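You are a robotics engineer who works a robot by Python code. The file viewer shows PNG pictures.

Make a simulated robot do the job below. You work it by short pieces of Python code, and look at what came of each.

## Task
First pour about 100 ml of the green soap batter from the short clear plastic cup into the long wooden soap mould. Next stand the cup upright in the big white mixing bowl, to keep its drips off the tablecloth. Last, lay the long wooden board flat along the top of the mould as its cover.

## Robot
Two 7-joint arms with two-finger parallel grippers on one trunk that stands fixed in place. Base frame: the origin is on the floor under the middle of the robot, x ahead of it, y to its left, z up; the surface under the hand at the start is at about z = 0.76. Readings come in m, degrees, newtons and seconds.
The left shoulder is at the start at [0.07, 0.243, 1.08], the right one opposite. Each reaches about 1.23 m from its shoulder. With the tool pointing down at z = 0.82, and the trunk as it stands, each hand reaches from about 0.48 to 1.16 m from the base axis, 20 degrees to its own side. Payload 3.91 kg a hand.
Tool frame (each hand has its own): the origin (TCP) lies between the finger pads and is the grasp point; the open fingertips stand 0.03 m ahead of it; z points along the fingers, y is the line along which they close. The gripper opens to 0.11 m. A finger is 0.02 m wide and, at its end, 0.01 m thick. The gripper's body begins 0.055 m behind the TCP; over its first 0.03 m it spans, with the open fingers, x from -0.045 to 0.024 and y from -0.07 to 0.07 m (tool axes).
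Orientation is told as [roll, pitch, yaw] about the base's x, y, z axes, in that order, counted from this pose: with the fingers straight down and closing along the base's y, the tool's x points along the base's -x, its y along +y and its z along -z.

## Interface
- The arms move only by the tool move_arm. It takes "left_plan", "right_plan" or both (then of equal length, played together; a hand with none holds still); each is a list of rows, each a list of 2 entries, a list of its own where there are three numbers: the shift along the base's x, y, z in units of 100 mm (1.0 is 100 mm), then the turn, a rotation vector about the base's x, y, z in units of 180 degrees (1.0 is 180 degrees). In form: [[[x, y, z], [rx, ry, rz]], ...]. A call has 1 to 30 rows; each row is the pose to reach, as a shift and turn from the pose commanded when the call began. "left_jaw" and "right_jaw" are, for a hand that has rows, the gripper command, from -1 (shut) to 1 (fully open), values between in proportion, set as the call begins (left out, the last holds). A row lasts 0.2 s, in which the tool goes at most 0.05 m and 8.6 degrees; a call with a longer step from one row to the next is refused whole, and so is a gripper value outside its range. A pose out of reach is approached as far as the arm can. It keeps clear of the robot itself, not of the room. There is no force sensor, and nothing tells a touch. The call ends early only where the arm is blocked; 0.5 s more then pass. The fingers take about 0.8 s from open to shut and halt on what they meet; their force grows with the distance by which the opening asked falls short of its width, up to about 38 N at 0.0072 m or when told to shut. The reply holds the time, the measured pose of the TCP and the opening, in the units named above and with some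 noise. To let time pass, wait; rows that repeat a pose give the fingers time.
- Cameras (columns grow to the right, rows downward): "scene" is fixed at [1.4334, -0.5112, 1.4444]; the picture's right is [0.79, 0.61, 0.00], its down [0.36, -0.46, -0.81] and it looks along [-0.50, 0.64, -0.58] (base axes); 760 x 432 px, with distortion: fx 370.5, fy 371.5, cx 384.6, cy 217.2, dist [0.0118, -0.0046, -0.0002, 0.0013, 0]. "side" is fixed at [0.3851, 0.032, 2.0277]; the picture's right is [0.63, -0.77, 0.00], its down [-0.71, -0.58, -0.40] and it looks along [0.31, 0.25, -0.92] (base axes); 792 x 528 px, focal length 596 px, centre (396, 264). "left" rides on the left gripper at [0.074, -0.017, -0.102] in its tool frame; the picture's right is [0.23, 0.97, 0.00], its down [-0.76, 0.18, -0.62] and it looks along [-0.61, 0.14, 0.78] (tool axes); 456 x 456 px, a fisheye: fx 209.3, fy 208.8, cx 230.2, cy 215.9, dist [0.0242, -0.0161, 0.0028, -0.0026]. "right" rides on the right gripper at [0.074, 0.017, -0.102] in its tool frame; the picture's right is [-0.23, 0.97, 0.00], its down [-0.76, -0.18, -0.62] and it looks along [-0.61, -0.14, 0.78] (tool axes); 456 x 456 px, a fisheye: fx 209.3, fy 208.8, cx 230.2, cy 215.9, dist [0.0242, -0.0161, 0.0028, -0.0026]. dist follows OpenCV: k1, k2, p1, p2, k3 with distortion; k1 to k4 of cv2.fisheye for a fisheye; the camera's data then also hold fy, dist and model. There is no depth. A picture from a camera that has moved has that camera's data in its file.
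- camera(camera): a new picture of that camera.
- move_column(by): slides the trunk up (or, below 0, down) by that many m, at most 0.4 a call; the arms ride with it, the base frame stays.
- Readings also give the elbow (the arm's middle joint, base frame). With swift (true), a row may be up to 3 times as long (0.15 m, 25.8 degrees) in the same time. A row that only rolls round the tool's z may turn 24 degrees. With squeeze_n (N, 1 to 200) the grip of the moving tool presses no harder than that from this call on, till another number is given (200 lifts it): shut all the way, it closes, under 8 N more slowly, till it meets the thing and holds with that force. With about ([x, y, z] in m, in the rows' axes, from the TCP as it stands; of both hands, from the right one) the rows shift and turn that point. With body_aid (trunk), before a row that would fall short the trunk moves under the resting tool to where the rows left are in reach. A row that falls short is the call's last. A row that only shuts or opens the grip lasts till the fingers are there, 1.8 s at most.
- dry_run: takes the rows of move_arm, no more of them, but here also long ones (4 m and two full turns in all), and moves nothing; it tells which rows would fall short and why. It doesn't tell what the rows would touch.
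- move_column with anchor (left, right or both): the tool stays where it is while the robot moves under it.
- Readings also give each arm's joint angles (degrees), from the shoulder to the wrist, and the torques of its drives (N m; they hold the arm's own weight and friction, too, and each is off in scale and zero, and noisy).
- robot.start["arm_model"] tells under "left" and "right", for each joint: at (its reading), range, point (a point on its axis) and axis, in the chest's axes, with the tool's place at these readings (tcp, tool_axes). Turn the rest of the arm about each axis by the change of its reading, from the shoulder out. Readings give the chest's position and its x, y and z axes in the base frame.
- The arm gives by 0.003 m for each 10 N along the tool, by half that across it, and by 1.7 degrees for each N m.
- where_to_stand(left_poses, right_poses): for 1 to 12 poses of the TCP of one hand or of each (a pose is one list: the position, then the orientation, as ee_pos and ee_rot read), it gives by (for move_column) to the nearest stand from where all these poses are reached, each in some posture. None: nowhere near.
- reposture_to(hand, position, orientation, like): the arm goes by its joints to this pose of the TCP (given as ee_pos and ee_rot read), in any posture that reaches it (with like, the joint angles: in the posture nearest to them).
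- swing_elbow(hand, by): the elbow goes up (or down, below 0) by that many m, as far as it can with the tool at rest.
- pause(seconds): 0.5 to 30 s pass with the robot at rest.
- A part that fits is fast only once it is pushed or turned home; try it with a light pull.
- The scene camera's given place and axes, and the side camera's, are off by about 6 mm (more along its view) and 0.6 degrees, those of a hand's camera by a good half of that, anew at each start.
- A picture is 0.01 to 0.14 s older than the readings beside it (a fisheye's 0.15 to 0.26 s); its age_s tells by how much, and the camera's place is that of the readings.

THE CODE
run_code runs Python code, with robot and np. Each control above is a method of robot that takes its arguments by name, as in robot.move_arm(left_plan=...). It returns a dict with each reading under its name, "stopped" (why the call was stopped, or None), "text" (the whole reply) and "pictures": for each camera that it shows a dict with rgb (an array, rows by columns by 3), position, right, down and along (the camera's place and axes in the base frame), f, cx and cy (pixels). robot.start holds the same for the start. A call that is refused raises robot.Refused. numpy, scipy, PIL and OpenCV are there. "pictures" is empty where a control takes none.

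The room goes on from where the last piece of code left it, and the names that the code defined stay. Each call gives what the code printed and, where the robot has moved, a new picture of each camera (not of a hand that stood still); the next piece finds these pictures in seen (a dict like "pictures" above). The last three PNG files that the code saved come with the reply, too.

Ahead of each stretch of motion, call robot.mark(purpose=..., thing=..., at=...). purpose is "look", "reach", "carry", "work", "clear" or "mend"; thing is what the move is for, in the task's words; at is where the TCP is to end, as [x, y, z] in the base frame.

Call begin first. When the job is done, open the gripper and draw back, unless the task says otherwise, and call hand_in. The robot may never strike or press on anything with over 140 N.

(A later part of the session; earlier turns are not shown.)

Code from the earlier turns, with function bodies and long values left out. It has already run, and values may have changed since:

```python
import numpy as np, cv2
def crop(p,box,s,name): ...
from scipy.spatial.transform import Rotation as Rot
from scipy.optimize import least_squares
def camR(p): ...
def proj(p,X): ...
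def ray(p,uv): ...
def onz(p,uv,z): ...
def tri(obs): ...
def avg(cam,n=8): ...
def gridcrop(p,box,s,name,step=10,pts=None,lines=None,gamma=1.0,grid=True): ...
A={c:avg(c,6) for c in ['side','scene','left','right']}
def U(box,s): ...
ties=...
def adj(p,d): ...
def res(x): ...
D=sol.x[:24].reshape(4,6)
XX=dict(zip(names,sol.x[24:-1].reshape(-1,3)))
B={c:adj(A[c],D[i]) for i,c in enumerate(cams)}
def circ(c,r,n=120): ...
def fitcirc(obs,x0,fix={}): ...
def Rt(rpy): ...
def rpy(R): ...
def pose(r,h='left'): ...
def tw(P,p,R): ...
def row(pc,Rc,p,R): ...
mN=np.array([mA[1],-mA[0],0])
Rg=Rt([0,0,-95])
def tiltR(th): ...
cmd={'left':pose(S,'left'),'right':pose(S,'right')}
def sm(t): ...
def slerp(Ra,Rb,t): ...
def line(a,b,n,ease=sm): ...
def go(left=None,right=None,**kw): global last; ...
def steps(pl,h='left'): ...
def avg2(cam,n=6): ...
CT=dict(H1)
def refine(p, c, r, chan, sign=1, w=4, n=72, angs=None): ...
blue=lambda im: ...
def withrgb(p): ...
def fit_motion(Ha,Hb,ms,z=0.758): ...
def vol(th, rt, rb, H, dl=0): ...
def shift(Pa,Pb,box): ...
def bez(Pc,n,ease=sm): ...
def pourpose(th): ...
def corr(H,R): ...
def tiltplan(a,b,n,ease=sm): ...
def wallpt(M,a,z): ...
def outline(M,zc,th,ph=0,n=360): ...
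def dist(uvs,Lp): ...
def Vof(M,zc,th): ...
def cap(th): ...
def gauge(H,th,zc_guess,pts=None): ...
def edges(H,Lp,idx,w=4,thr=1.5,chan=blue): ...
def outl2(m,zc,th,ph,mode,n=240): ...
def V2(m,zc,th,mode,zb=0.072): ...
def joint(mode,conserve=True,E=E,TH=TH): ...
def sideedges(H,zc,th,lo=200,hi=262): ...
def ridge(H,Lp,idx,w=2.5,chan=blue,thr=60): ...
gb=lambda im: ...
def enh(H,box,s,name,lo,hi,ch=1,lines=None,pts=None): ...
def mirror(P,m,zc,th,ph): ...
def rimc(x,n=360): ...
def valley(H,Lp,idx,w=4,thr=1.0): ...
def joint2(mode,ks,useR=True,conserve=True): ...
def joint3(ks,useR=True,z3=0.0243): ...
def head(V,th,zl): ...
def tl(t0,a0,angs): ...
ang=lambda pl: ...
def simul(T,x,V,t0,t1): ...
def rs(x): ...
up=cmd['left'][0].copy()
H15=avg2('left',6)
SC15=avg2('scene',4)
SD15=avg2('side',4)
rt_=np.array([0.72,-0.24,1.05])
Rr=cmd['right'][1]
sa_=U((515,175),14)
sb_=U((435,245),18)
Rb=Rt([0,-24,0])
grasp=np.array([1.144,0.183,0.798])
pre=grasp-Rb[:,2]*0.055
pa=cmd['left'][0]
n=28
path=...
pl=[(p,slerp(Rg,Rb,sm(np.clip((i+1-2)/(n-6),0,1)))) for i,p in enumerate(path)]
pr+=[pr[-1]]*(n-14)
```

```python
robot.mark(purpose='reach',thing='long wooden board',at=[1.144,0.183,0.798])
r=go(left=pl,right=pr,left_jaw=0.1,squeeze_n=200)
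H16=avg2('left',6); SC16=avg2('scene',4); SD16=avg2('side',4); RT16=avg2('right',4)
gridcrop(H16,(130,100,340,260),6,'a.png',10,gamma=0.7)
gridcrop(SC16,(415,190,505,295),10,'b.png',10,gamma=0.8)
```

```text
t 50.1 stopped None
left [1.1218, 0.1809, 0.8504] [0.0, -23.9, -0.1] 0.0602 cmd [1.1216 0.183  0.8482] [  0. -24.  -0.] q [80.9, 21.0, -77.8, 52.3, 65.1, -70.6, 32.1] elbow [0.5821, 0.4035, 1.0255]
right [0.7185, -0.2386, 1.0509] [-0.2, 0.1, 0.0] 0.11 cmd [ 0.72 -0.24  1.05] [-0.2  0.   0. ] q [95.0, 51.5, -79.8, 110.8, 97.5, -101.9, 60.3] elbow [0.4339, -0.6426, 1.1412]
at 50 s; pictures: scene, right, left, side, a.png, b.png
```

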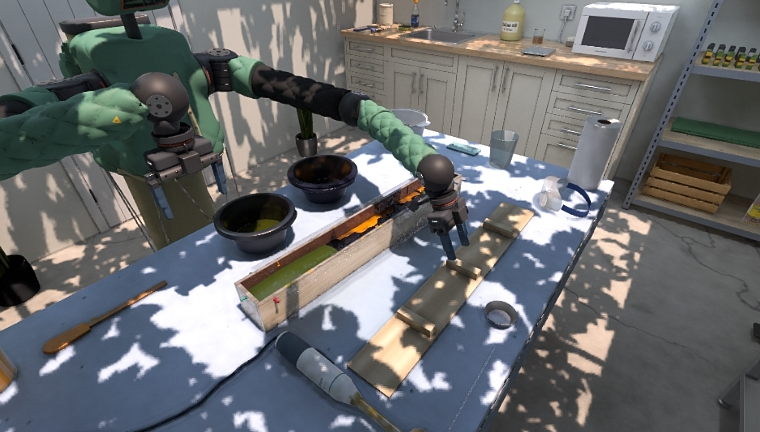

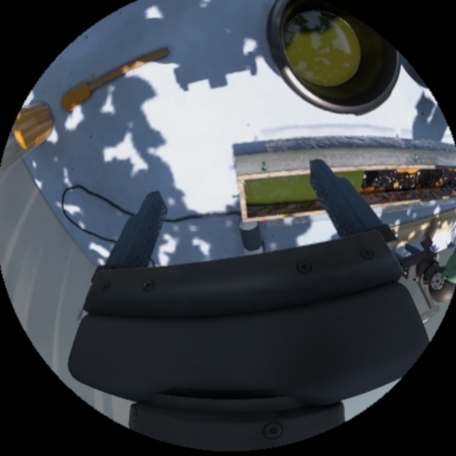

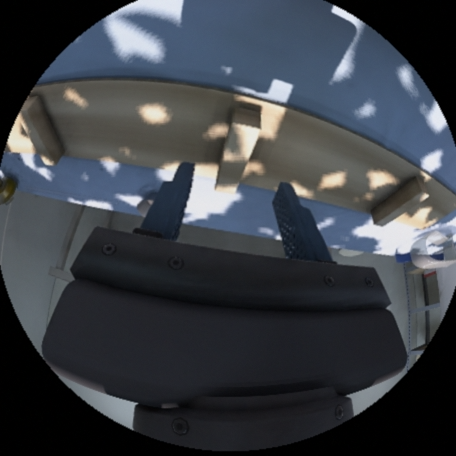

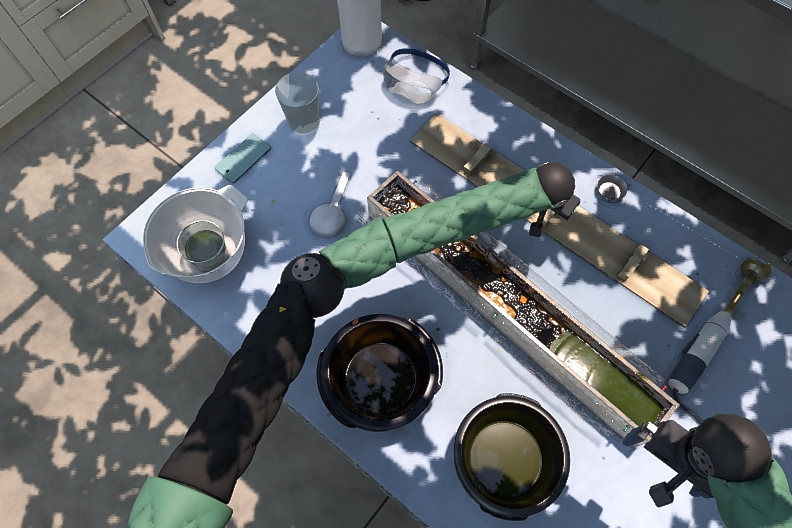

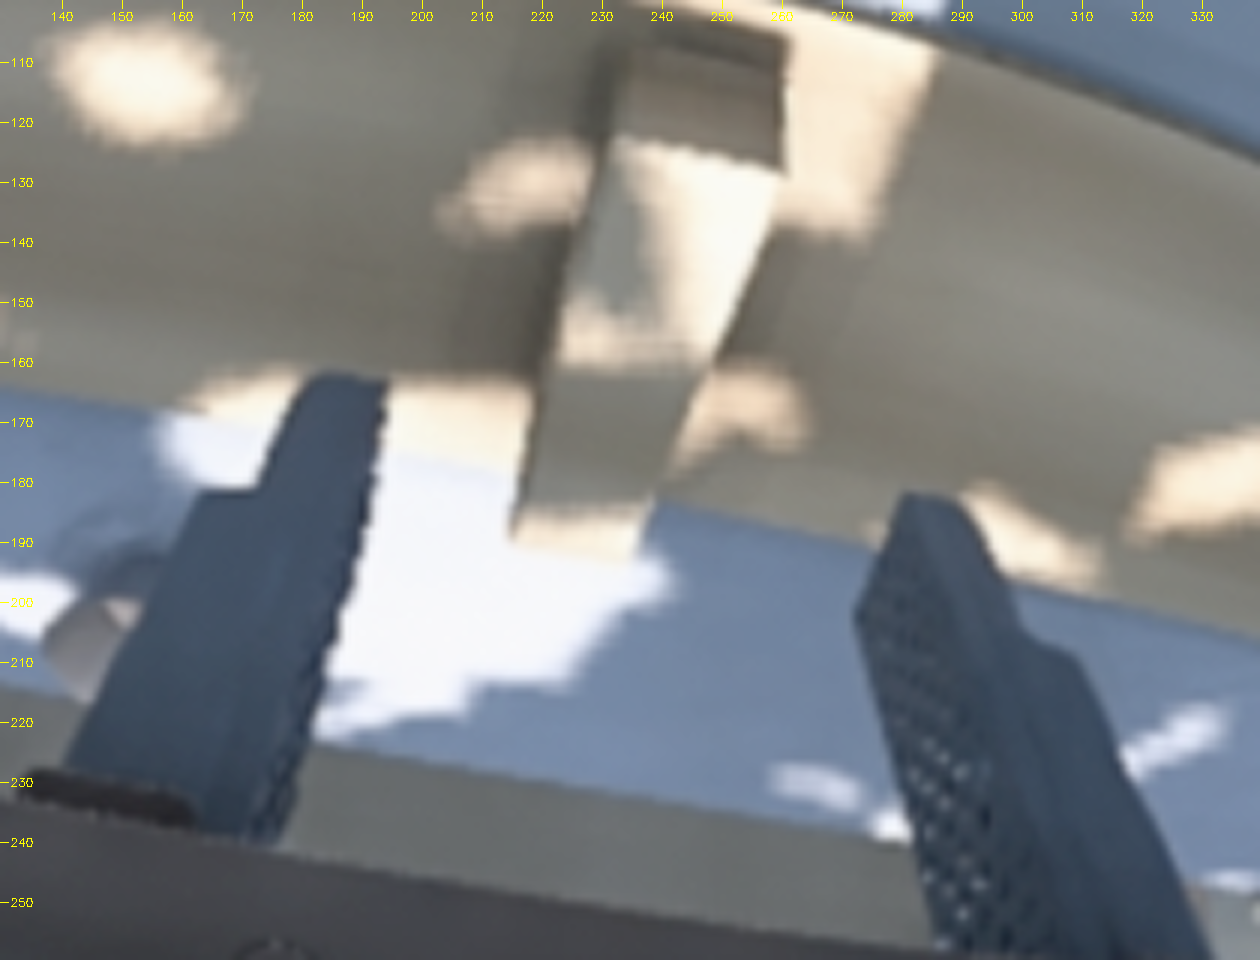

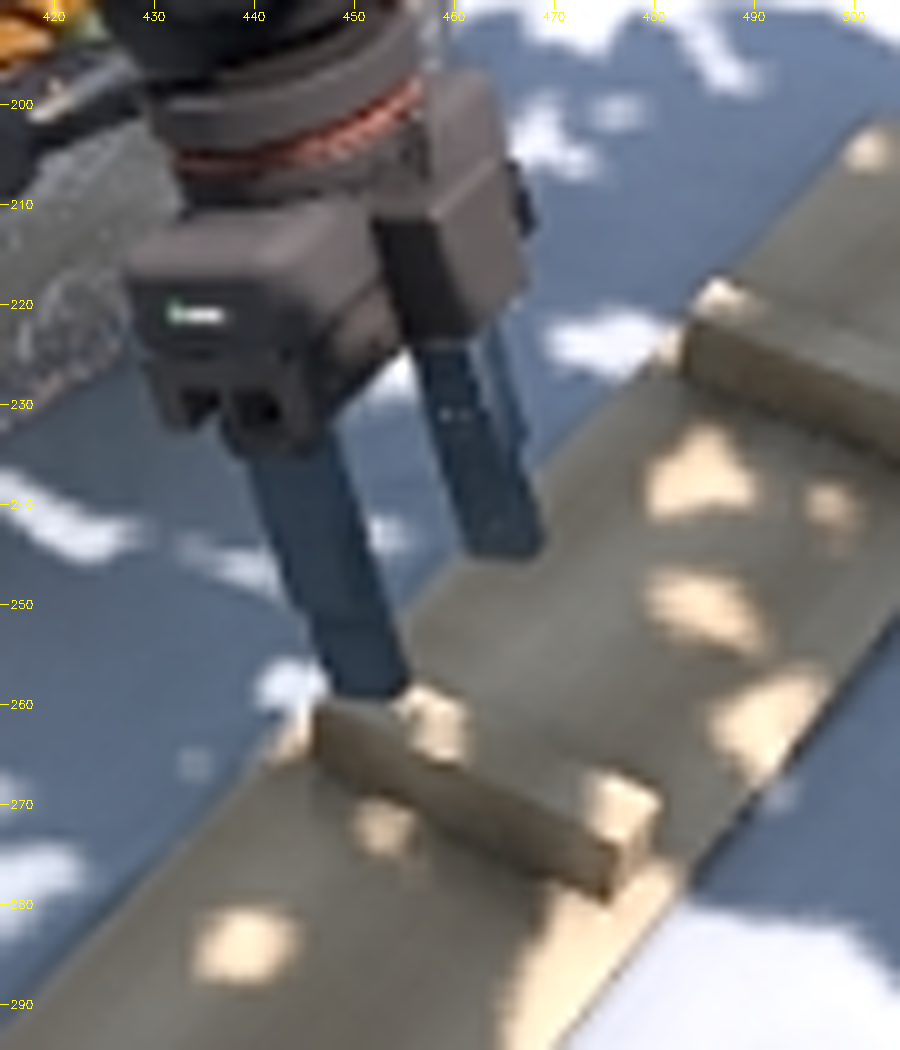

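```python
g6=U((130,100),6)
cl=[g6(613,135),g6(788,176),g6(510,540),g6(632,562)]
Ploc=np.array([[-0.0445,-0.0102,0],[-0.0445,0.0102,0],[0.0445,-0.0102,0],[0.0445,0.0102,0]])
CTc=dict(CT); CTc['position']=CT['position']+np.array([-0.003,-0.0034,0.003])
print('fingers',[onz(CTc,g6(*p),0.03).round(4) for p in [(390,378),(903,490),(853,618)]])
def worldcam(p,R,C=CTc):
    q=dict(C); q['position']=p+R@C['position']
    for k in ['right','down','along']: q[k]=R@C[k]
    return q
W=worldcam(*cmd['left'])
def rs(x):
    P=Ploc@Rot.from_euler('z',x[3]).as_matrix().T+x[:3]; return (proj(W,P)-np.array(cl)).ravel()
s=least_squares(rs,[1.151,0.183,0.787,0],x_scale=0.01); print(s.x.round(4),np.degrees(s.x[3]),s.fun.round(1))
print([onz(W,c,0.787).round(4) for c in cl])
# fingertips in the scene camera
sc=U((415,190),10)
L=[]
for sg in (-1,1):
    L.append(proj(B['scene'],tw([[0.01,sg*0.030,-0.02],[0.01,sg*0.030,0.03],[-0.01,sg*0.030,0.03],[-0.01,sg*0.030,-0.02]],*cmd['left'])))
gridcrop(SC16,(430,215,485,280),14,'b.png',10,gamma=0.7,lines=L)
gridcrop(H16,(0,60,456,260),3,'a.png',20,gamma=0.7,lines=[proj(W,np.linspace(np.r_[XX[a][:2],0.765],np.r_[XX[b][:2],0.765],60)) for a,b in (('bNL','bNR'),('bFL','bFR'),('bNL','bFL'),('bNR','bFR'))])
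```

```text
fingers [array([ 0.0101, -0.0306,  0.03  ]), array([0.0098, 0.0305, 0.03  ]), array([-0.0093,  0.0309,  0.03  ])]
[1.1522 0.183  0.7862 0.0137] 0.7864773542449031 [ 0.8 -0.  -0.8 -0.4  0.6  0.4 -0.7  0.3]
[array([1.1074, 0.1716, 0.787 ]), array([1.1071, 0.193 , 0.787 ]), array([1.1951, 0.1726, 0.787 ]), array([1.1946, 0.1941, 0.787 ])]
at 50 s; pictures: b.png, a.png
```

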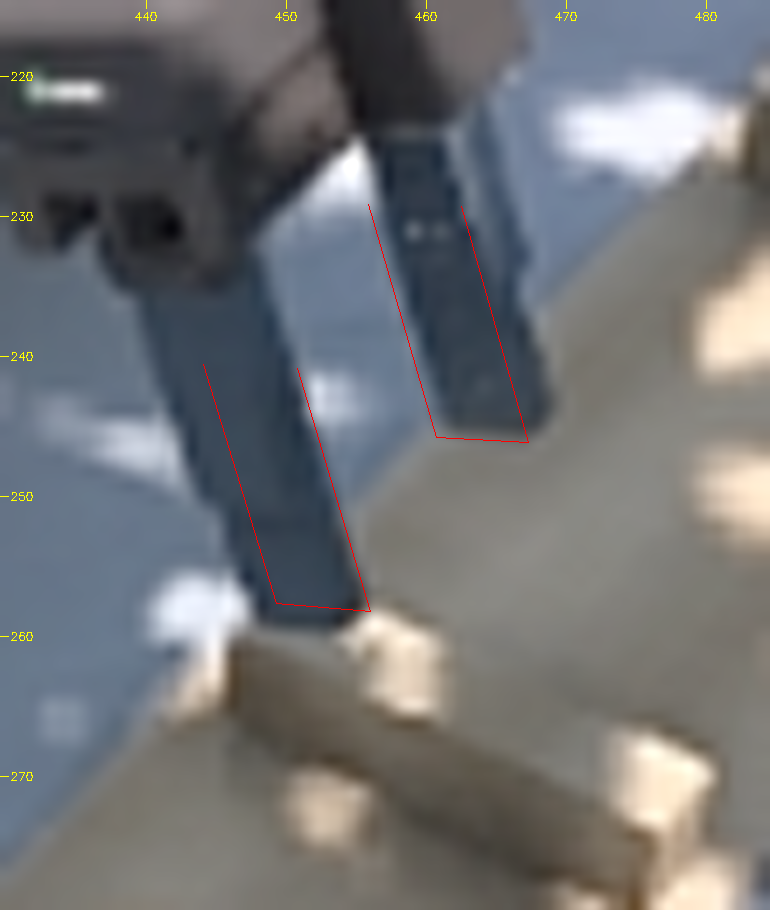

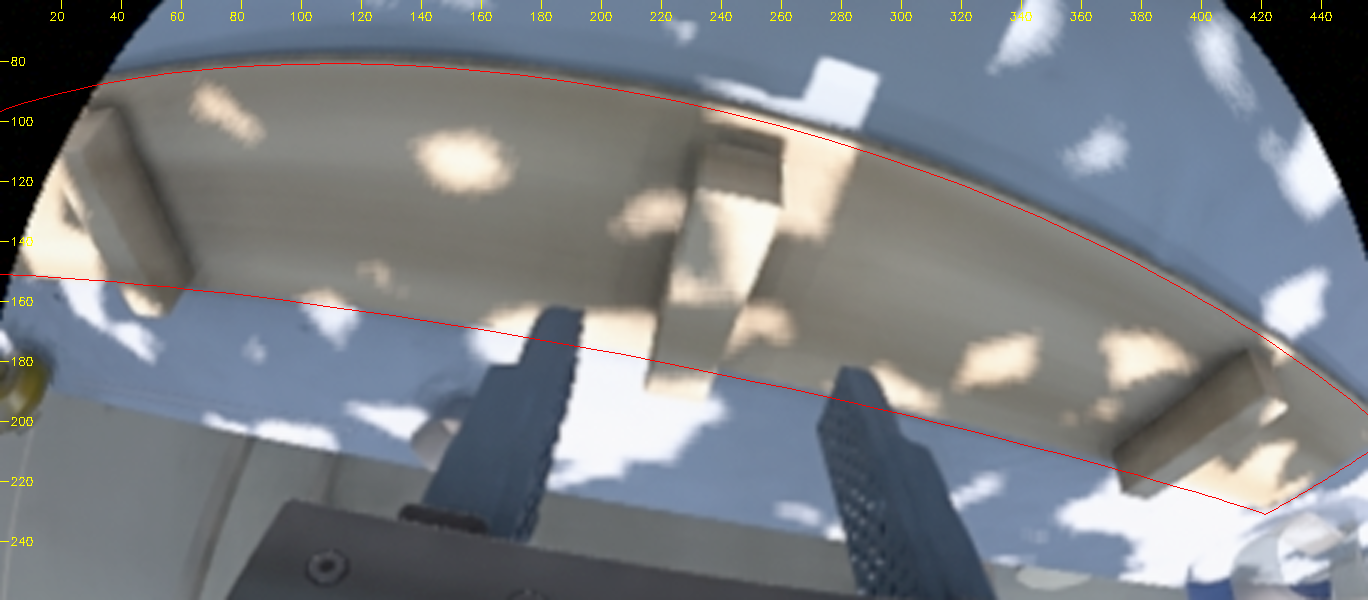

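```python
grasp=np.array([1.1435,0.183,0.7975]); Rb2=Rt([0,-24,0.2])
r=go(left=line(cmd['left'],(grasp,Rb2),6))
r=go(left=[cmd['left']],left_jaw=-1); print(r['left_joint torques'])
H17=avg2('left',6); SC17=avg2('scene',4); SD17=avg2('side',4)
gridcrop(H17,(0,60,456,280),3,'a.png',20,gamma=0.7)
gridcrop(SC17,(430,225,495,295),13,'b.png',10,gamma=0.7)
```

```text
t 51.8 stopped None
left [1.1422, 0.182, 0.7986] [0.1, -23.7, 0.3] 0.0602 cmd [1.1435 0.183  0.7975] [ -0.  -24.    0.2] q [78.7, 16.9, -77.1, 43.5, 64.4, -66.8, 28.3] elbow [0.5912, 0.3656, 1.0094]
t 52.7 stopped None
left [1.1418, 0.1817, 0.7987] [-0.1, -23.9, 0.3] 0.0217 cmd [1.1435 0.183  0.7975] [ -0.  -24.    0.2] q [78.6, 17.0, -77.0, 43.7, 64.4, -66.7, 28.3] elbow [0.5902, 0.3655, 1.0056]
[63.46, 1.04, 13.68, 4.48, 0.08, 0.62, -0.2]
at 53 s; pictures: scene, left, side, a.png, b.png
```

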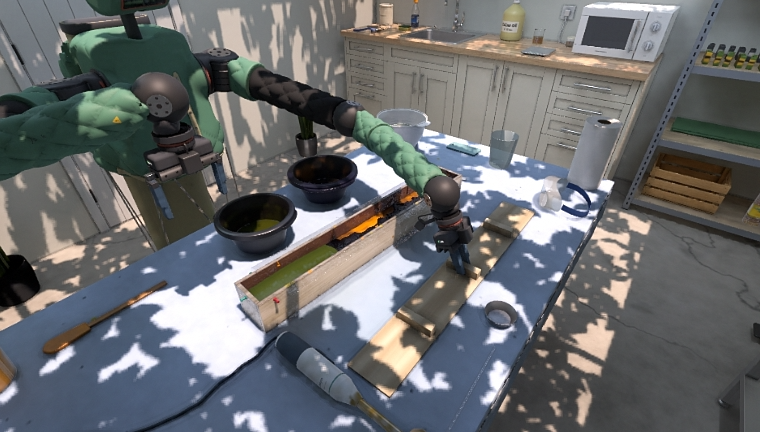

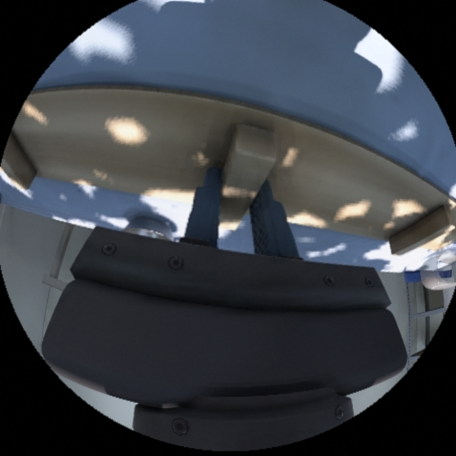

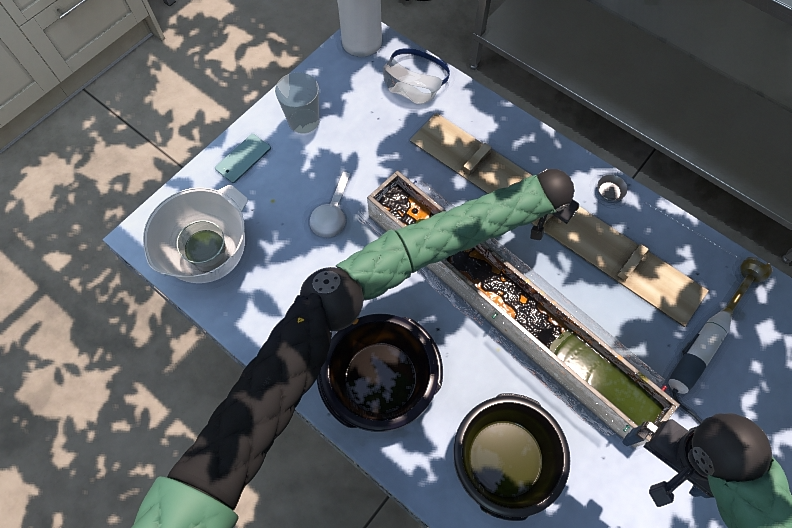

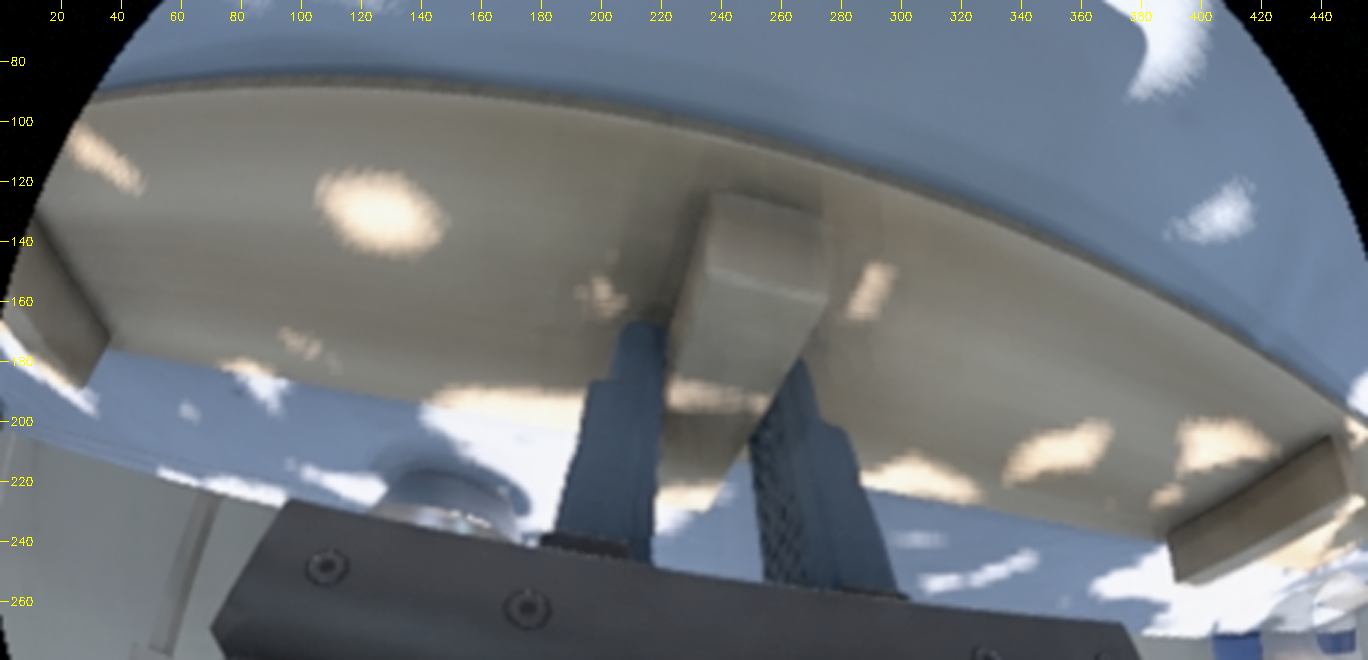

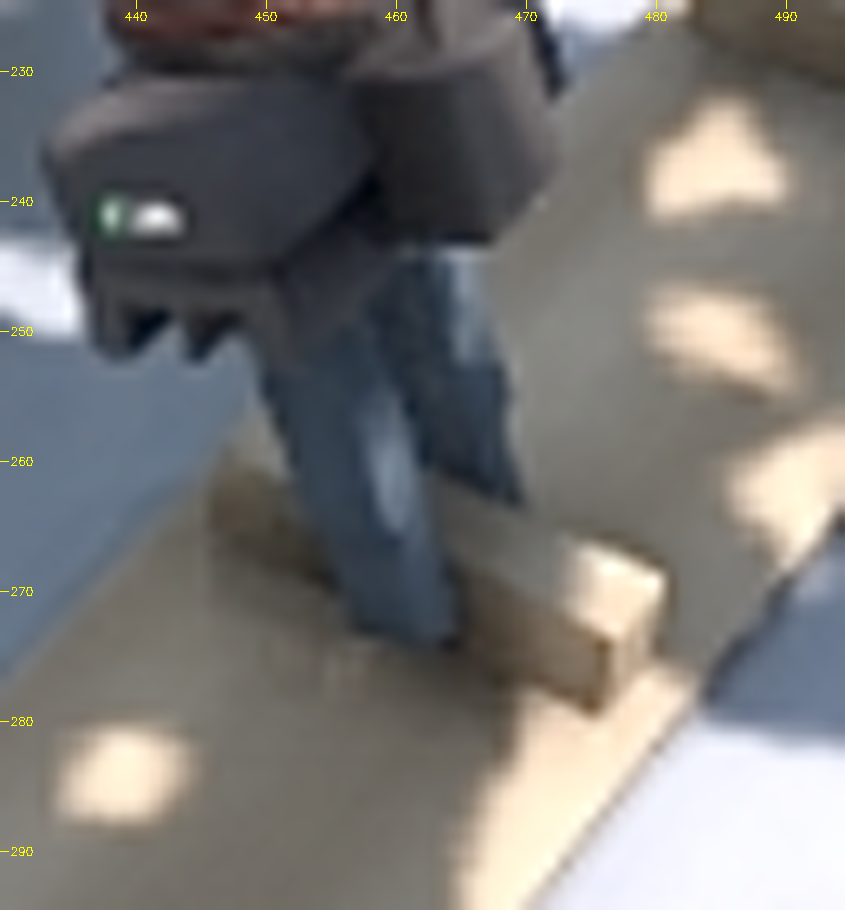

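```python
gridcrop(SD17,(610,375,700,455),12,'a.png',10,gamma=0.8,pts=proj(B['side'],[XX['mNR'],XX['mFR']]))
RT17=avg2('right',5)
gridcrop(RT17,(215,135,305,235),10,'b.png',10,gamma=0.8,pts=proj(adj(RT17,D[3]),[XX['mNR'],XX['mFR']]))
gridcrop(SC17,(225,265,285,340),14,'c.png',10,gamma=0.8,pts=proj(B['scene'],[XX['mNR'],XX['mFR']]))
print('board moved?',shift(A['scene'],SC17,(342,352,402,402)),shift(A['side'],SD17,(405,108,445,150)))
```

```text
board moved? (np.float64(0.375), np.float64(-0.25), np.float32(0.98950016)) (np.float64(0.0), np.float64(0.0), np.float32(0.9978737))
at 53 s; pictures: a.png, b.png, c.png
```

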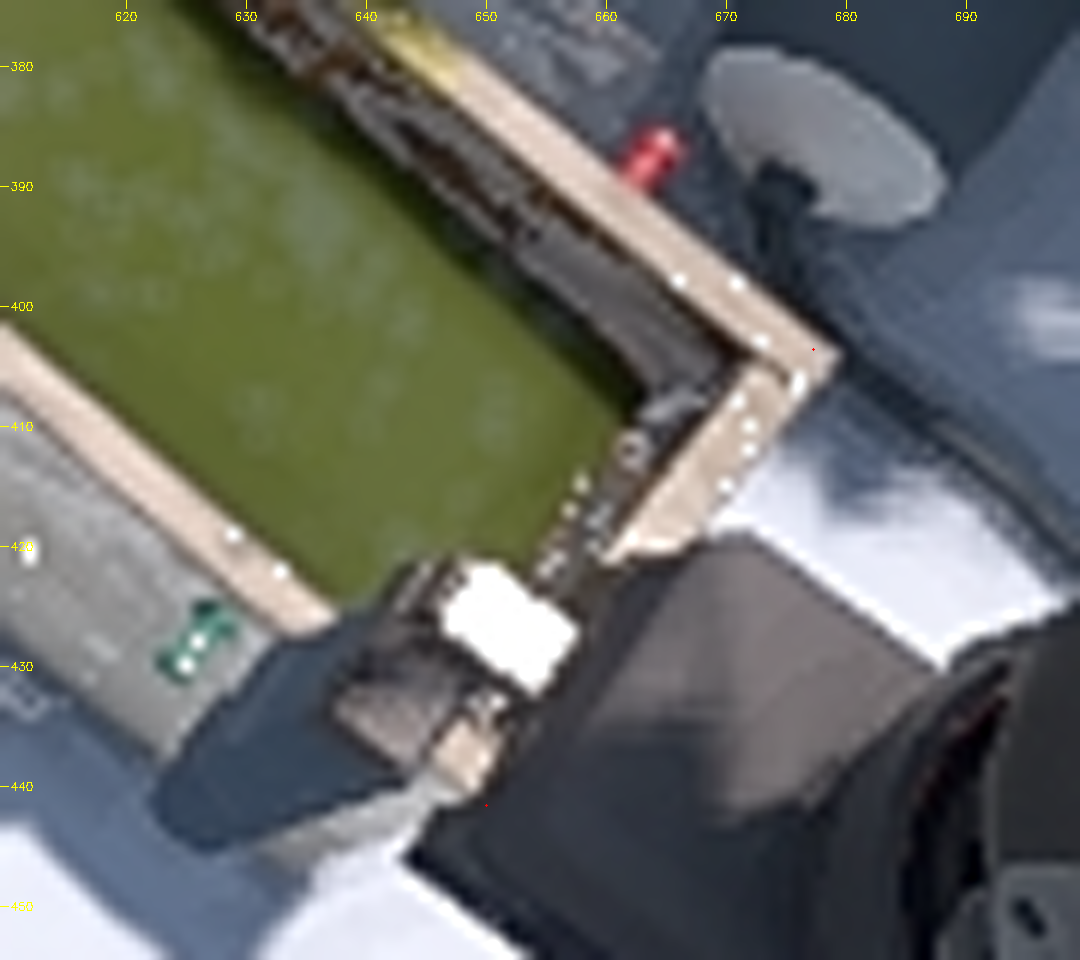

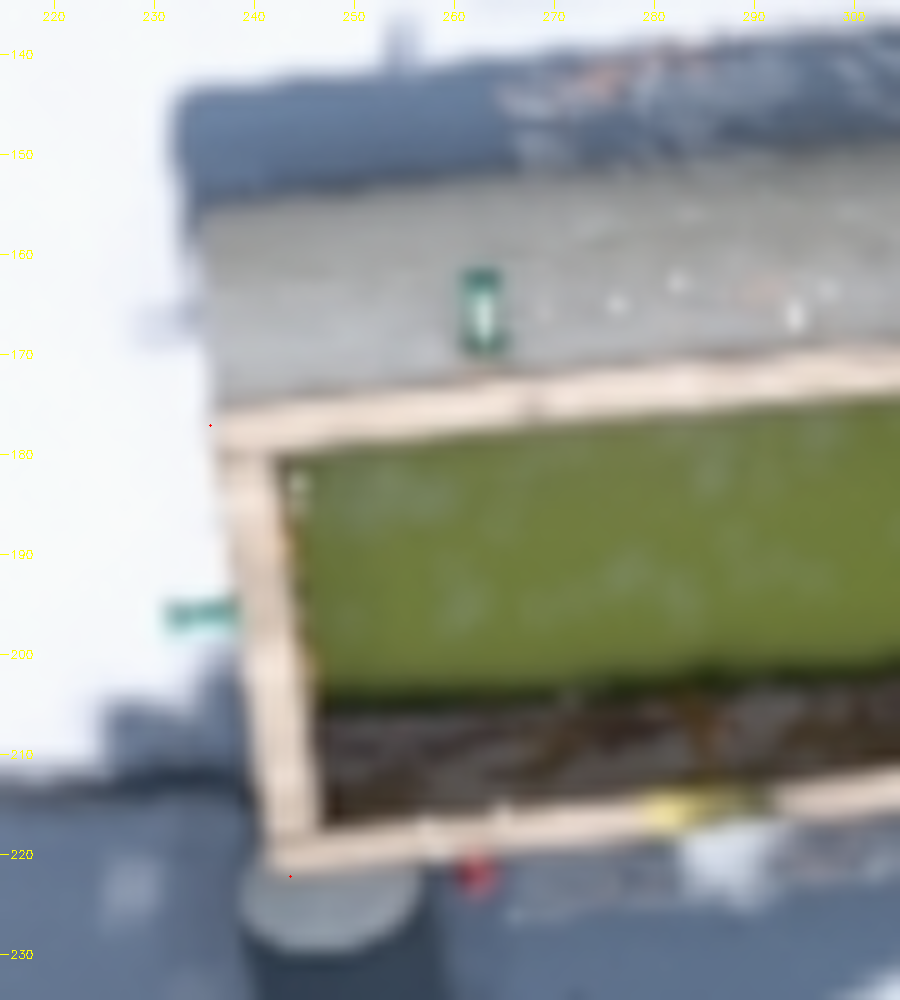

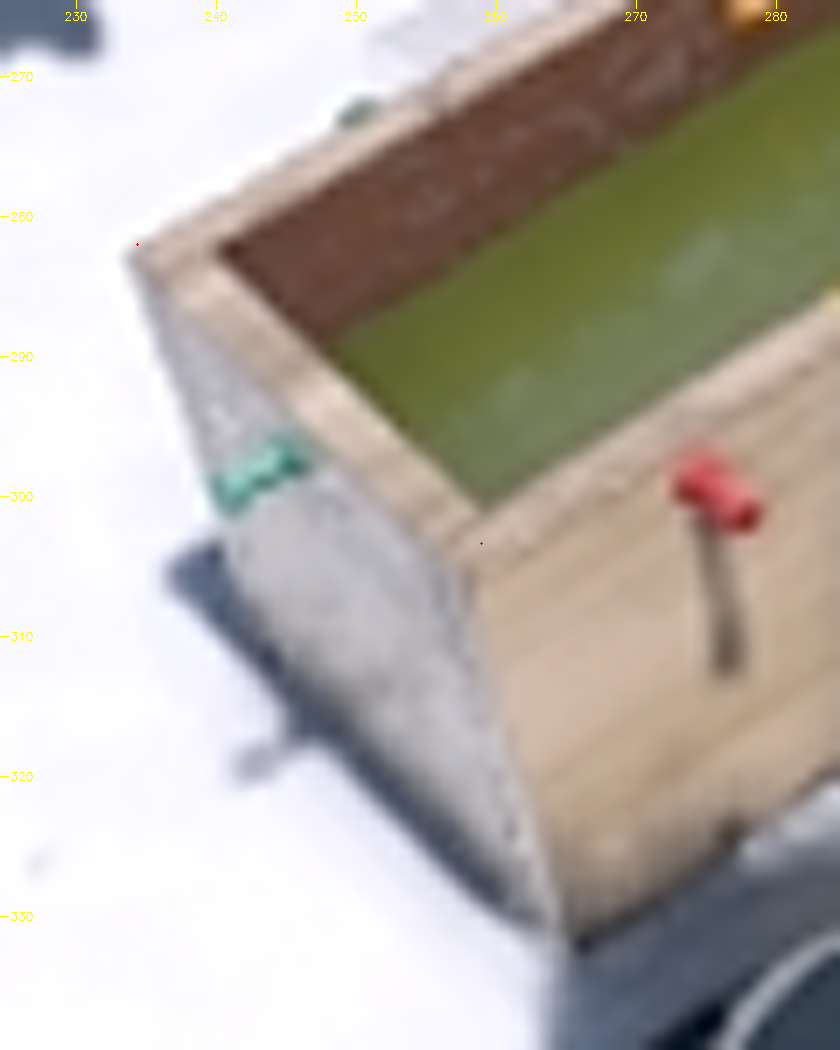

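```python
u1=U((610,375),12); u2=U((215,135),10); u3=U((225,265),14); RW=adj(RT17,D[3])
mFR,e=tri([(B['side'],u1(843,355)),(B['scene'],u3(470,577)),(RW,u2(272,875))]); print(mFR,e)
mNR,e=tri([(B['side'],u1(462,803)),(B['scene'],u3(122,255)),(RW,u2(212,412))]); print(mNR,e)
MC=np.array([XX['mNL'],XX['mFL'],mFR,mNR]); mC2=MC.mean(0); ax=MC[0]+MC[1]-MC[2]-MC[3]; myaw=-np.degrees(np.arctan2(ax[0],ax[1]))
BC=np.array([XX[k] for k in ('bNL','bFL','bFR','bNR')]); BC[:,2]=0.764
BC=np.array([onz(B['side'],ties[k]['side'],0.763)*0.5+onz(B['scene'],ties[k]['scene'],0.763)*0.5 for k in ('bNL','bFL','bFR','bNR')])
bC=BC.mean(0); bx=BC[0]+BC[1]-BC[2]-BC[3]; byaw=-np.degrees(np.arctan2(bx[0],bx[1]))+0.08
print(mC2,myaw,np.linalg.norm(ax)/2,bC,byaw,np.linalg.norm(bx)/2)
bC=np.array([1.1518,0.183,0.760])
gp,gR=cmd['left']
Rz=Rot.from_euler('z',myaw-byaw,degrees=True).as_matrix()
place=np.r_[mC2[:2],0.849]+Rz@(gp-bC); Rp=Rz@gR; print(place,rpy(Rp))
hover=place+[0,0,0.02]; n=24
path=bez([gp,gp+[0,0,0.10],gp+[0,0,0.15],gp+[-0.06,-0.01,0.135],hover+[0.07,0.015,0.025],hover+[0,0,0.02],hover],n)
pl=[]
for p in path:
    f=np.clip((gp[0]-p[0])/(gp[0]-hover[0]),0,1); R=slerp(gR,Rp,f); pl.append((p,R))
    C=(BC-gp)@(R@gR.T).T+p; print(p.round(3),'under',round(C[:,2].min()-0.004,3),'near edge past mould far edge',((C[[0,3]]-mC2)@mN-0.049).round(3),'right end y',C[3,1].round(3))
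print(steps(pl))
```

```text
[ 0.90014811 -0.25890501  0.84757087] [array([-0.5,  0.2]), array([0.1, 0. ]), array([-0.2,  0.6])]
[ 0.80007858 -0.24945177  0.84631022] [array([0.9, 0.8]), array([ 1.1, -0.4]), array([-0.2, -0.3])]
[0.88269986 0.12823887 0.8481341 ] -4.870517992003621 0.7676099633117143 [1.15198972 0.18198518 0.763     ] 0.23969857542469747 0.7785469881239119
[0.87443285 0.12897817 0.8865    ] [  0.         -24.          -4.91021657]
[1.143 0.183 0.799] under 0.761 near edge past mould far edge [0.125 0.195] right end y -0.208
[1.143 0.183 0.805] under 0.766 near edge past mould far edge [0.125 0.195] right end y -0.208
[1.143 0.183 0.814] under 0.775 near edge past mould far edge [0.125 0.195] right end y -0.208
[1.143 0.183 0.825] under 0.787 near edge past mould far edge [0.125 0.195] right end y -0.208
[1.143 0.183 0.84 ] under 0.801 near edge past mould far edge [0.125 0.195] right end y -0.208
[1.142 0.183 0.857] under 0.818 near edge past mould far edge [0.124 0.193] right end y -0.208
[1.139 0.182 0.875] under 0.836 near edge past mould far edge [0.121 0.19 ] right end y -0.208
[1.132 0.181 0.894] under 0.855 near edge past mould far edge [0.115 0.183] right end y -0.21
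[1.118 0.178 0.91 ] under 0.872 near edge past mould far edge [0.104 0.167] right end y -0.212
[1.099 0.175 0.921] under 0.882 near edge past mould far edge [0.087 0.146] right end y -0.215
[1.077 0.17  0.926] under 0.888 near edge past mould far edge [0.068 0.121] right end y -0.219
[1.054 0.166 0.929] under 0.891 near edge past mould far edge [0.048 0.096] right end y -0.223
[1.031 0.161 0.93 ] under 0.892 near edge past mould far edge [0.029 0.07 ] right end y -0.228
[1.008 0.157 0.93 ] under 0.892 near edge past mould far edge [0.009 0.045] right end y -0.232
[0.986 0.152 0.93 ] under 0.891 near edge past mould far edge [-0.009  0.02 ] right end y -0.236
[0.965 0.148 0.928] under 0.89 near edge past mould far edge [-0.027 -0.003] right end y -0.24
[0.945 0.144 0.927] under 0.888 near edge past mould far edge [-0.044 -0.025] right end y -0.243
[0.927 0.14  0.925] under 0.887 near edge past mould far edge [-0.06  -0.045] right end y -0.247
[0.91  0.137 0.923] under 0.884 near edge past mould far edge [-0.073 -0.063] right end y -0.25
[0.897 0.134 0.92 ] under 0.882 near edge past mould far edge [-0.085 -0.079] right end y -0.252
[0.886 0.131 0.917] under 0.878 near edge past mould far edge [-0.094 -0.091] right end y -0.254
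[0.878 0.13  0.913] under 0.874 near edge past mould far edge [-0.101 -0.099] right end y -0.256
[0.875 0.129 0.908] under 0.87 near edge past mould far edge [-0.104 -0.103] right end y -0.256
[0.874 0.129 0.906] under 0.868 near edge past mould far edge [-0.104 -0.103] right end y -0.256
(np.float64(0.023567147118493136), np.float64(0.43850319218528877))
at 53 s; pictures: none, as the robot has not moved
```

```python
robot.mark(purpose='carry',thing='long wooden board',at=[float(v) for v in place])
r=go(left=pl+[pl[-1]]); print(r['left_joint torques'])
H18=avg2('left',6); SC18=avg2('scene',5); SD18=avg2('side',5); RT18=avg2('right',5)
def pred(p,R): return (BC-gp)@(R@gR.T).T+p
Cp=pred(*cmd['left'])
gridcrop(SC18,(220,145,480,345),5,'a.png',20,gamma=0.8,pts=proj(B['scene'],Cp))
gridcrop(SD18,(350,150,710,460),3,'b.png',20,gamma=0.8,pts=proj(B['side'],Cp))
im=np.stack([H17['rgb'][...,1],H18['rgb'][...,1],H18['rgb'][...,1]],-1)
gridcrop({'rgb':im},(0,40,456,280),3,'c.png',20,gamma=0.75)
```

```text
t 58.0 stopped None
left [0.8752, 0.1274, 0.9084] [0.1, -24.0, -5.0] 0.0216 cmd [0.8744 0.129  0.9065] [  0.  -24.   -4.9] q [79.8, 38.2, -77.6, 100.3, 62.8, -83.5, 55.7] elbow [0.5127, 0.5511, 1.0305]
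[52.41, 1.99, 22.29, 2.71, -0.51, 0.74, 0.03]
at 58 s; pictures: scene, left, side, a.png, b.png, c.png
```

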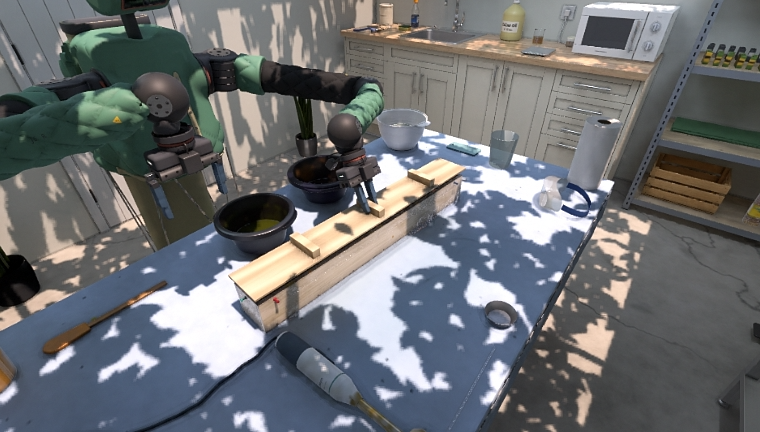

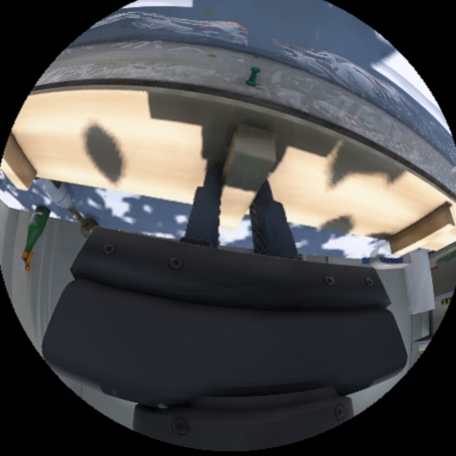

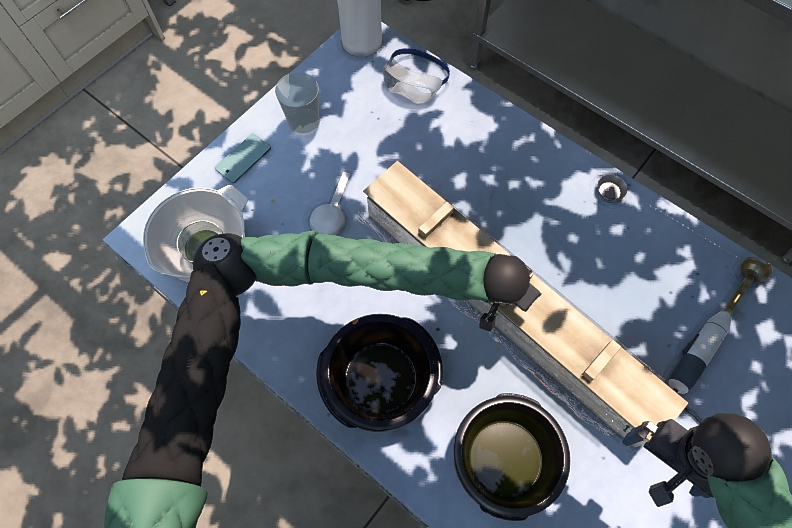

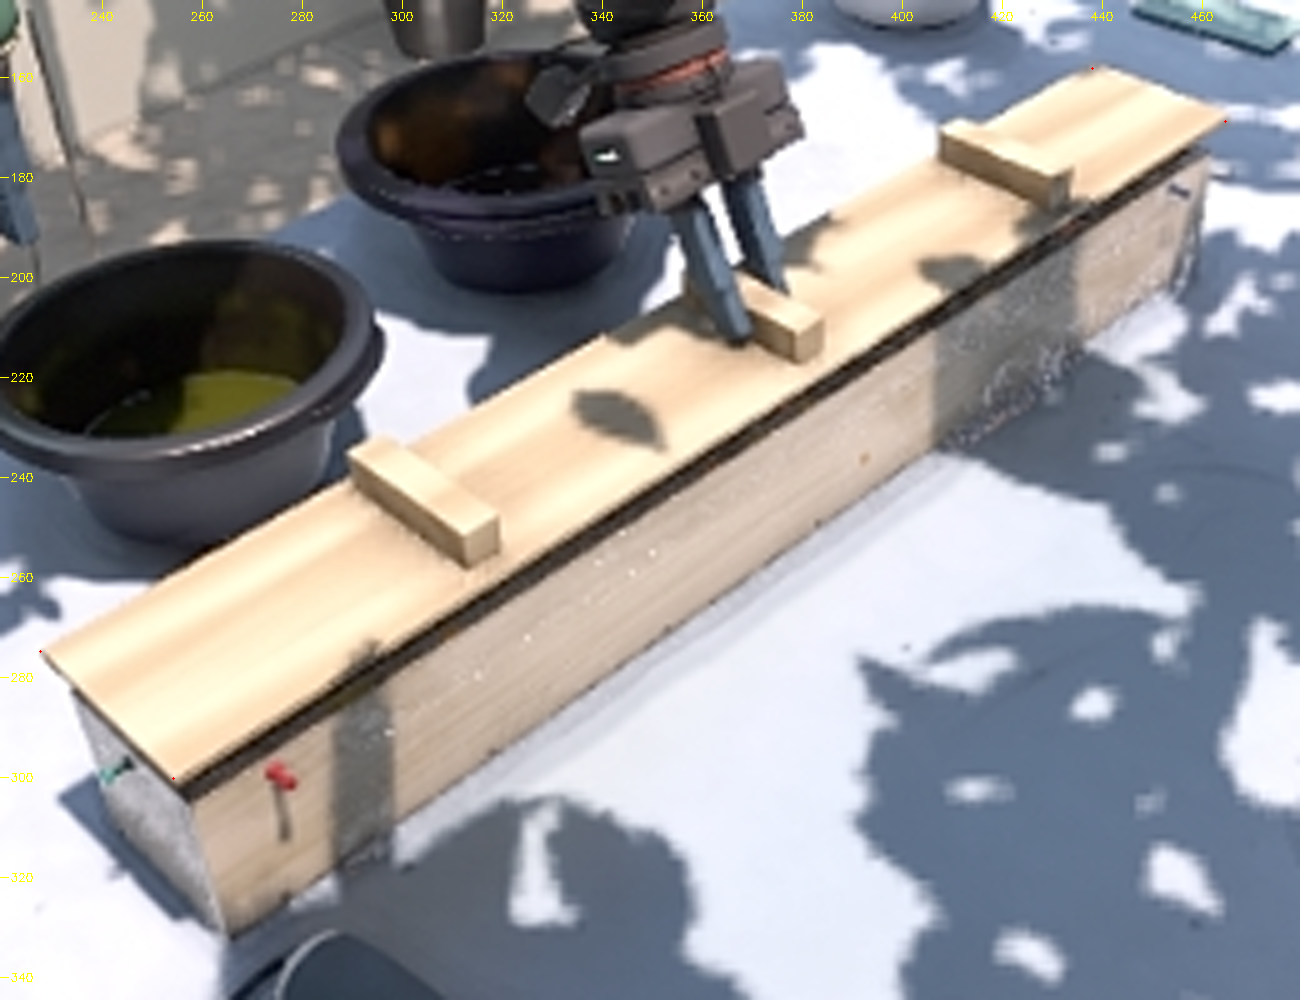

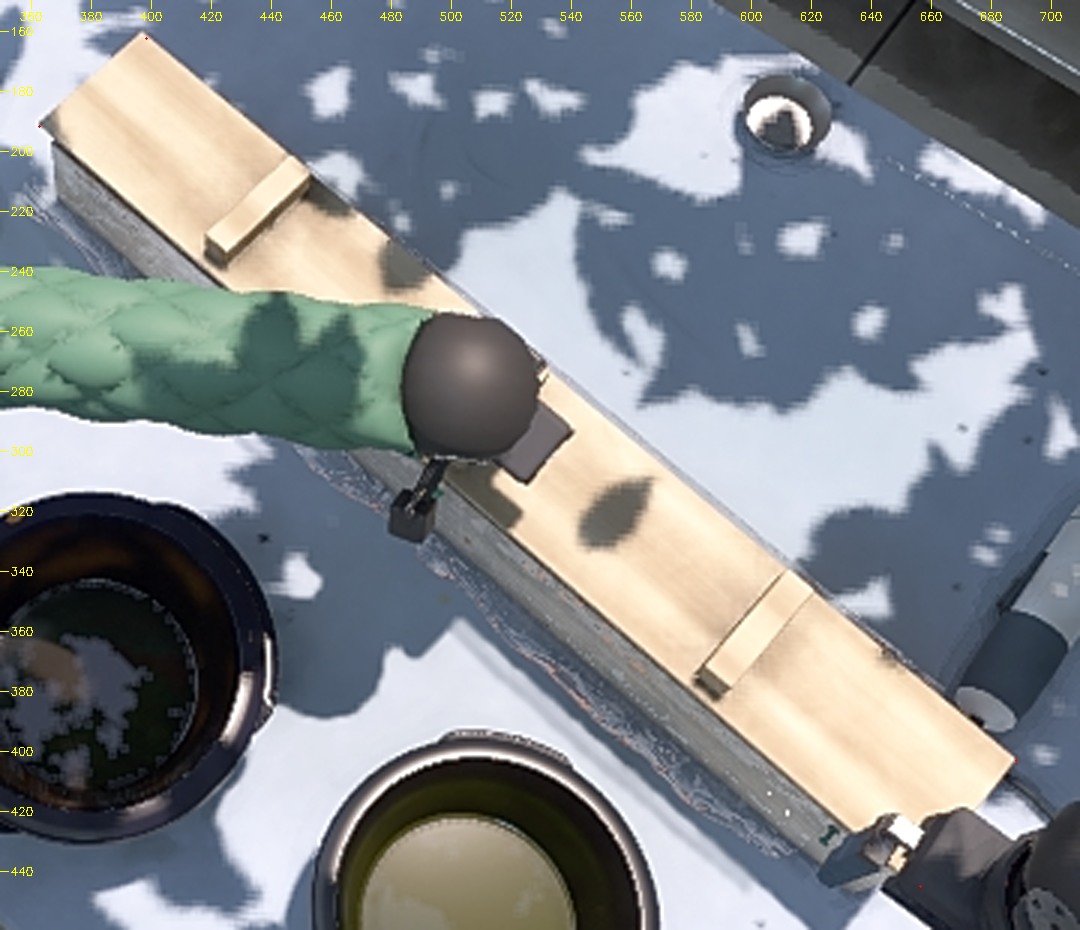

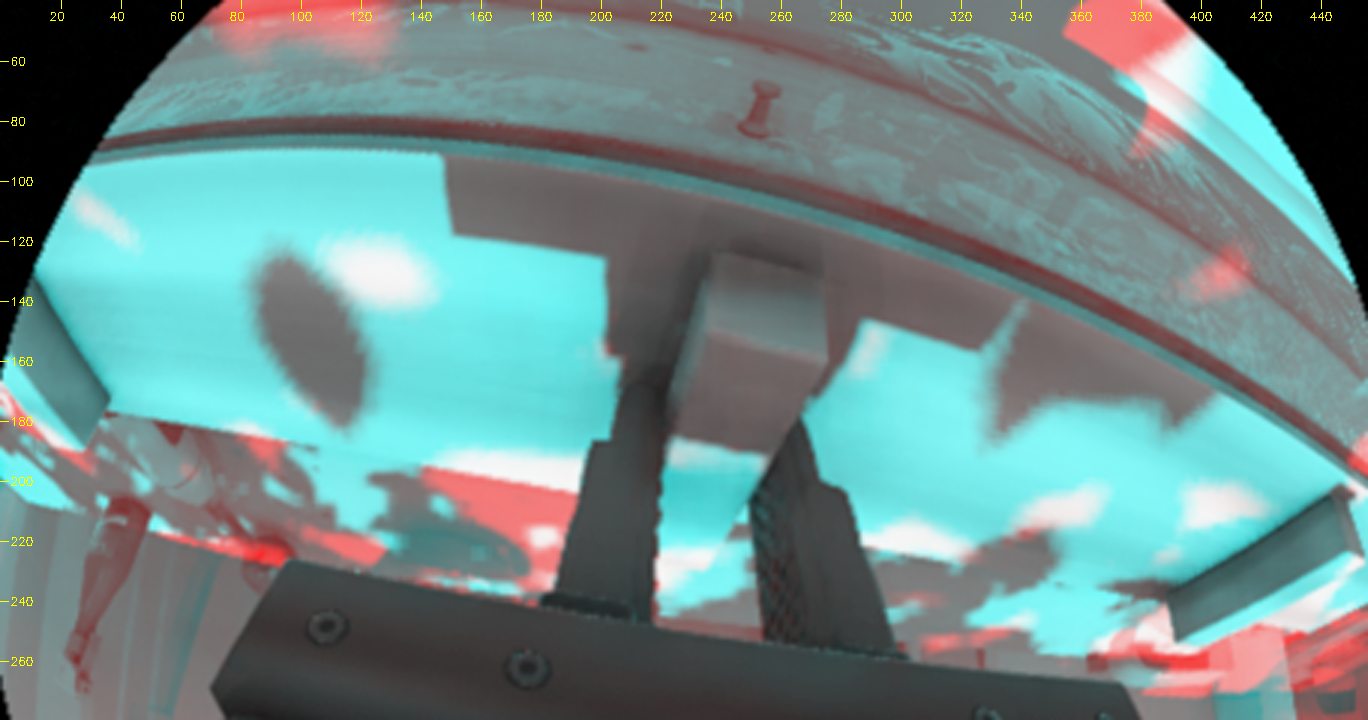

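```python
v1=U((220,145),5); v2=U((350,150),3); RW=adj(RT18,D[3])
T3=[tri([(B['scene'],v1(*a)),(B['side'],v2(*b))]) for a,b in [((1097,65),(39,123)),((1227,118),(145,33)),((176,781),(1015,760))]]
for (X,e),P in zip(T3,Cp): print(X.round(4),(X-P).round(4),e)
print(onz(B['scene'],v1(39,652),Cp[3,2])-Cp[3])
gridcrop(RT18,(215,135,305,235),10,'b.png',10,gamma=0.8,pts=proj(RW,Cp[2:]))
```

```text
[0.8636 0.5229 0.8739] [0.0021 0.0013 0.0019] [array([-0.3,  0.2]), array([-0. , -0.6])]
[0.9723 0.51   0.8747] [0.001  0.0016 0.0027] [array([ 0.2, -0.1]), array([0.1, 0.3])]
[ 0.9035 -0.2648  0.8701] [ 0.0005  0.0002 -0.0019] [array([-0.2,  0. ]), array([-0.1, -0.2])]
[ 2.68179979e-05 -6.92800663e-04  0.00000000e+00]
at 58 s; pictures: b.png
```

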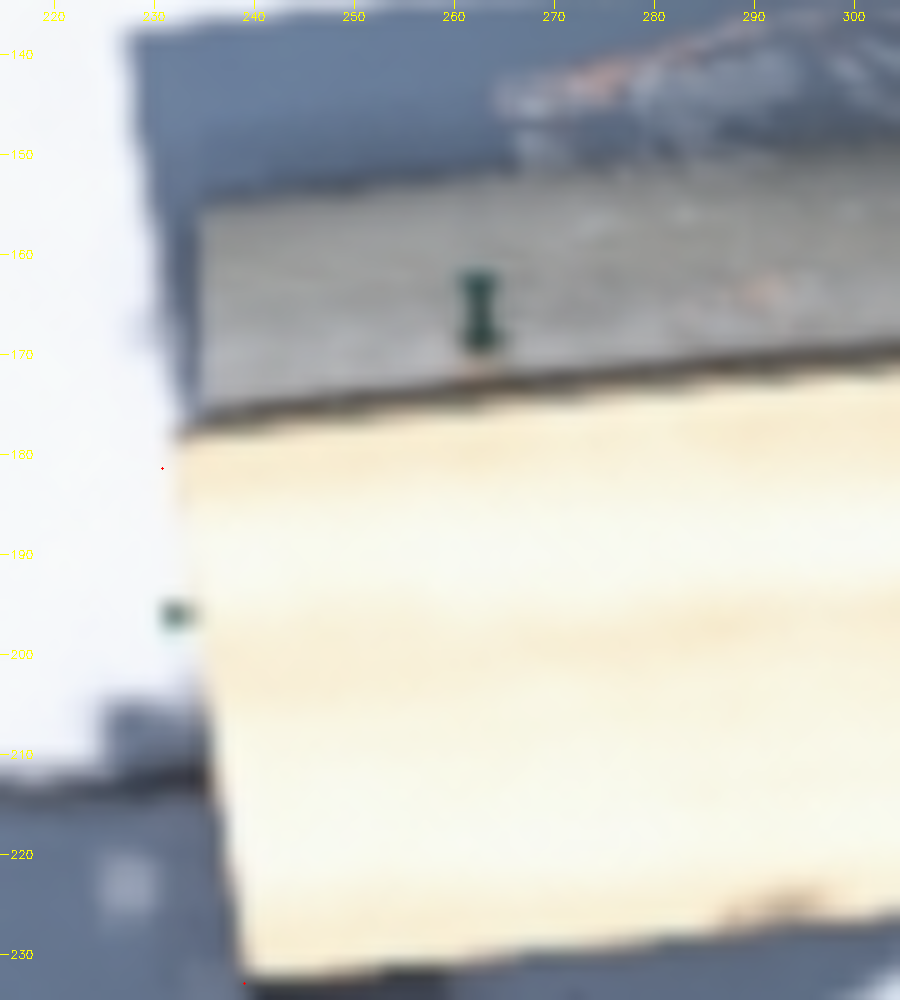

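```python
g=hover+np.array([-0.001,-0.001,-0.0215]); Rp2=Rot.from_euler('x',-0.2,degrees=True).as_matrix()@Rp
pl=line(cmd['left'],(g,Rp2),6); pl+=[pl[-1]]
r=go(left=pl); print(r['left_joint torques'])
H19=avg2('left',5); SC19=avg2('scene',5); RT19=avg2('right',5)
gridcrop(SC19,(220,145,480,345),5,'a.png',20,gamma=0.8)
gridcrop(RT19,(215,135,305,235),10,'b.png',10,gamma=0.8)
gridcrop(H19,(0,30,456,280),3,'c.png',20,gamma=0.75)
```

```text
t 59.7 stopped None
left [0.8718, 0.1261, 0.8882] [0.0, -24.0, -4.8] 0.0216 cmd [0.8734 0.128  0.885 ] [ -0.2 -24.   -4.8] q [79.5, 38.3, -78.8, 100.4, 62.4, -82.1, 56.3] elbow [0.5096, 0.5477, 1.0233]
[47.13, 2.78, 18.46, 2.75, -0.18, 0.82, -0.11]
at 60 s; pictures: scene, left, side, a.png, b.png, c.png
```

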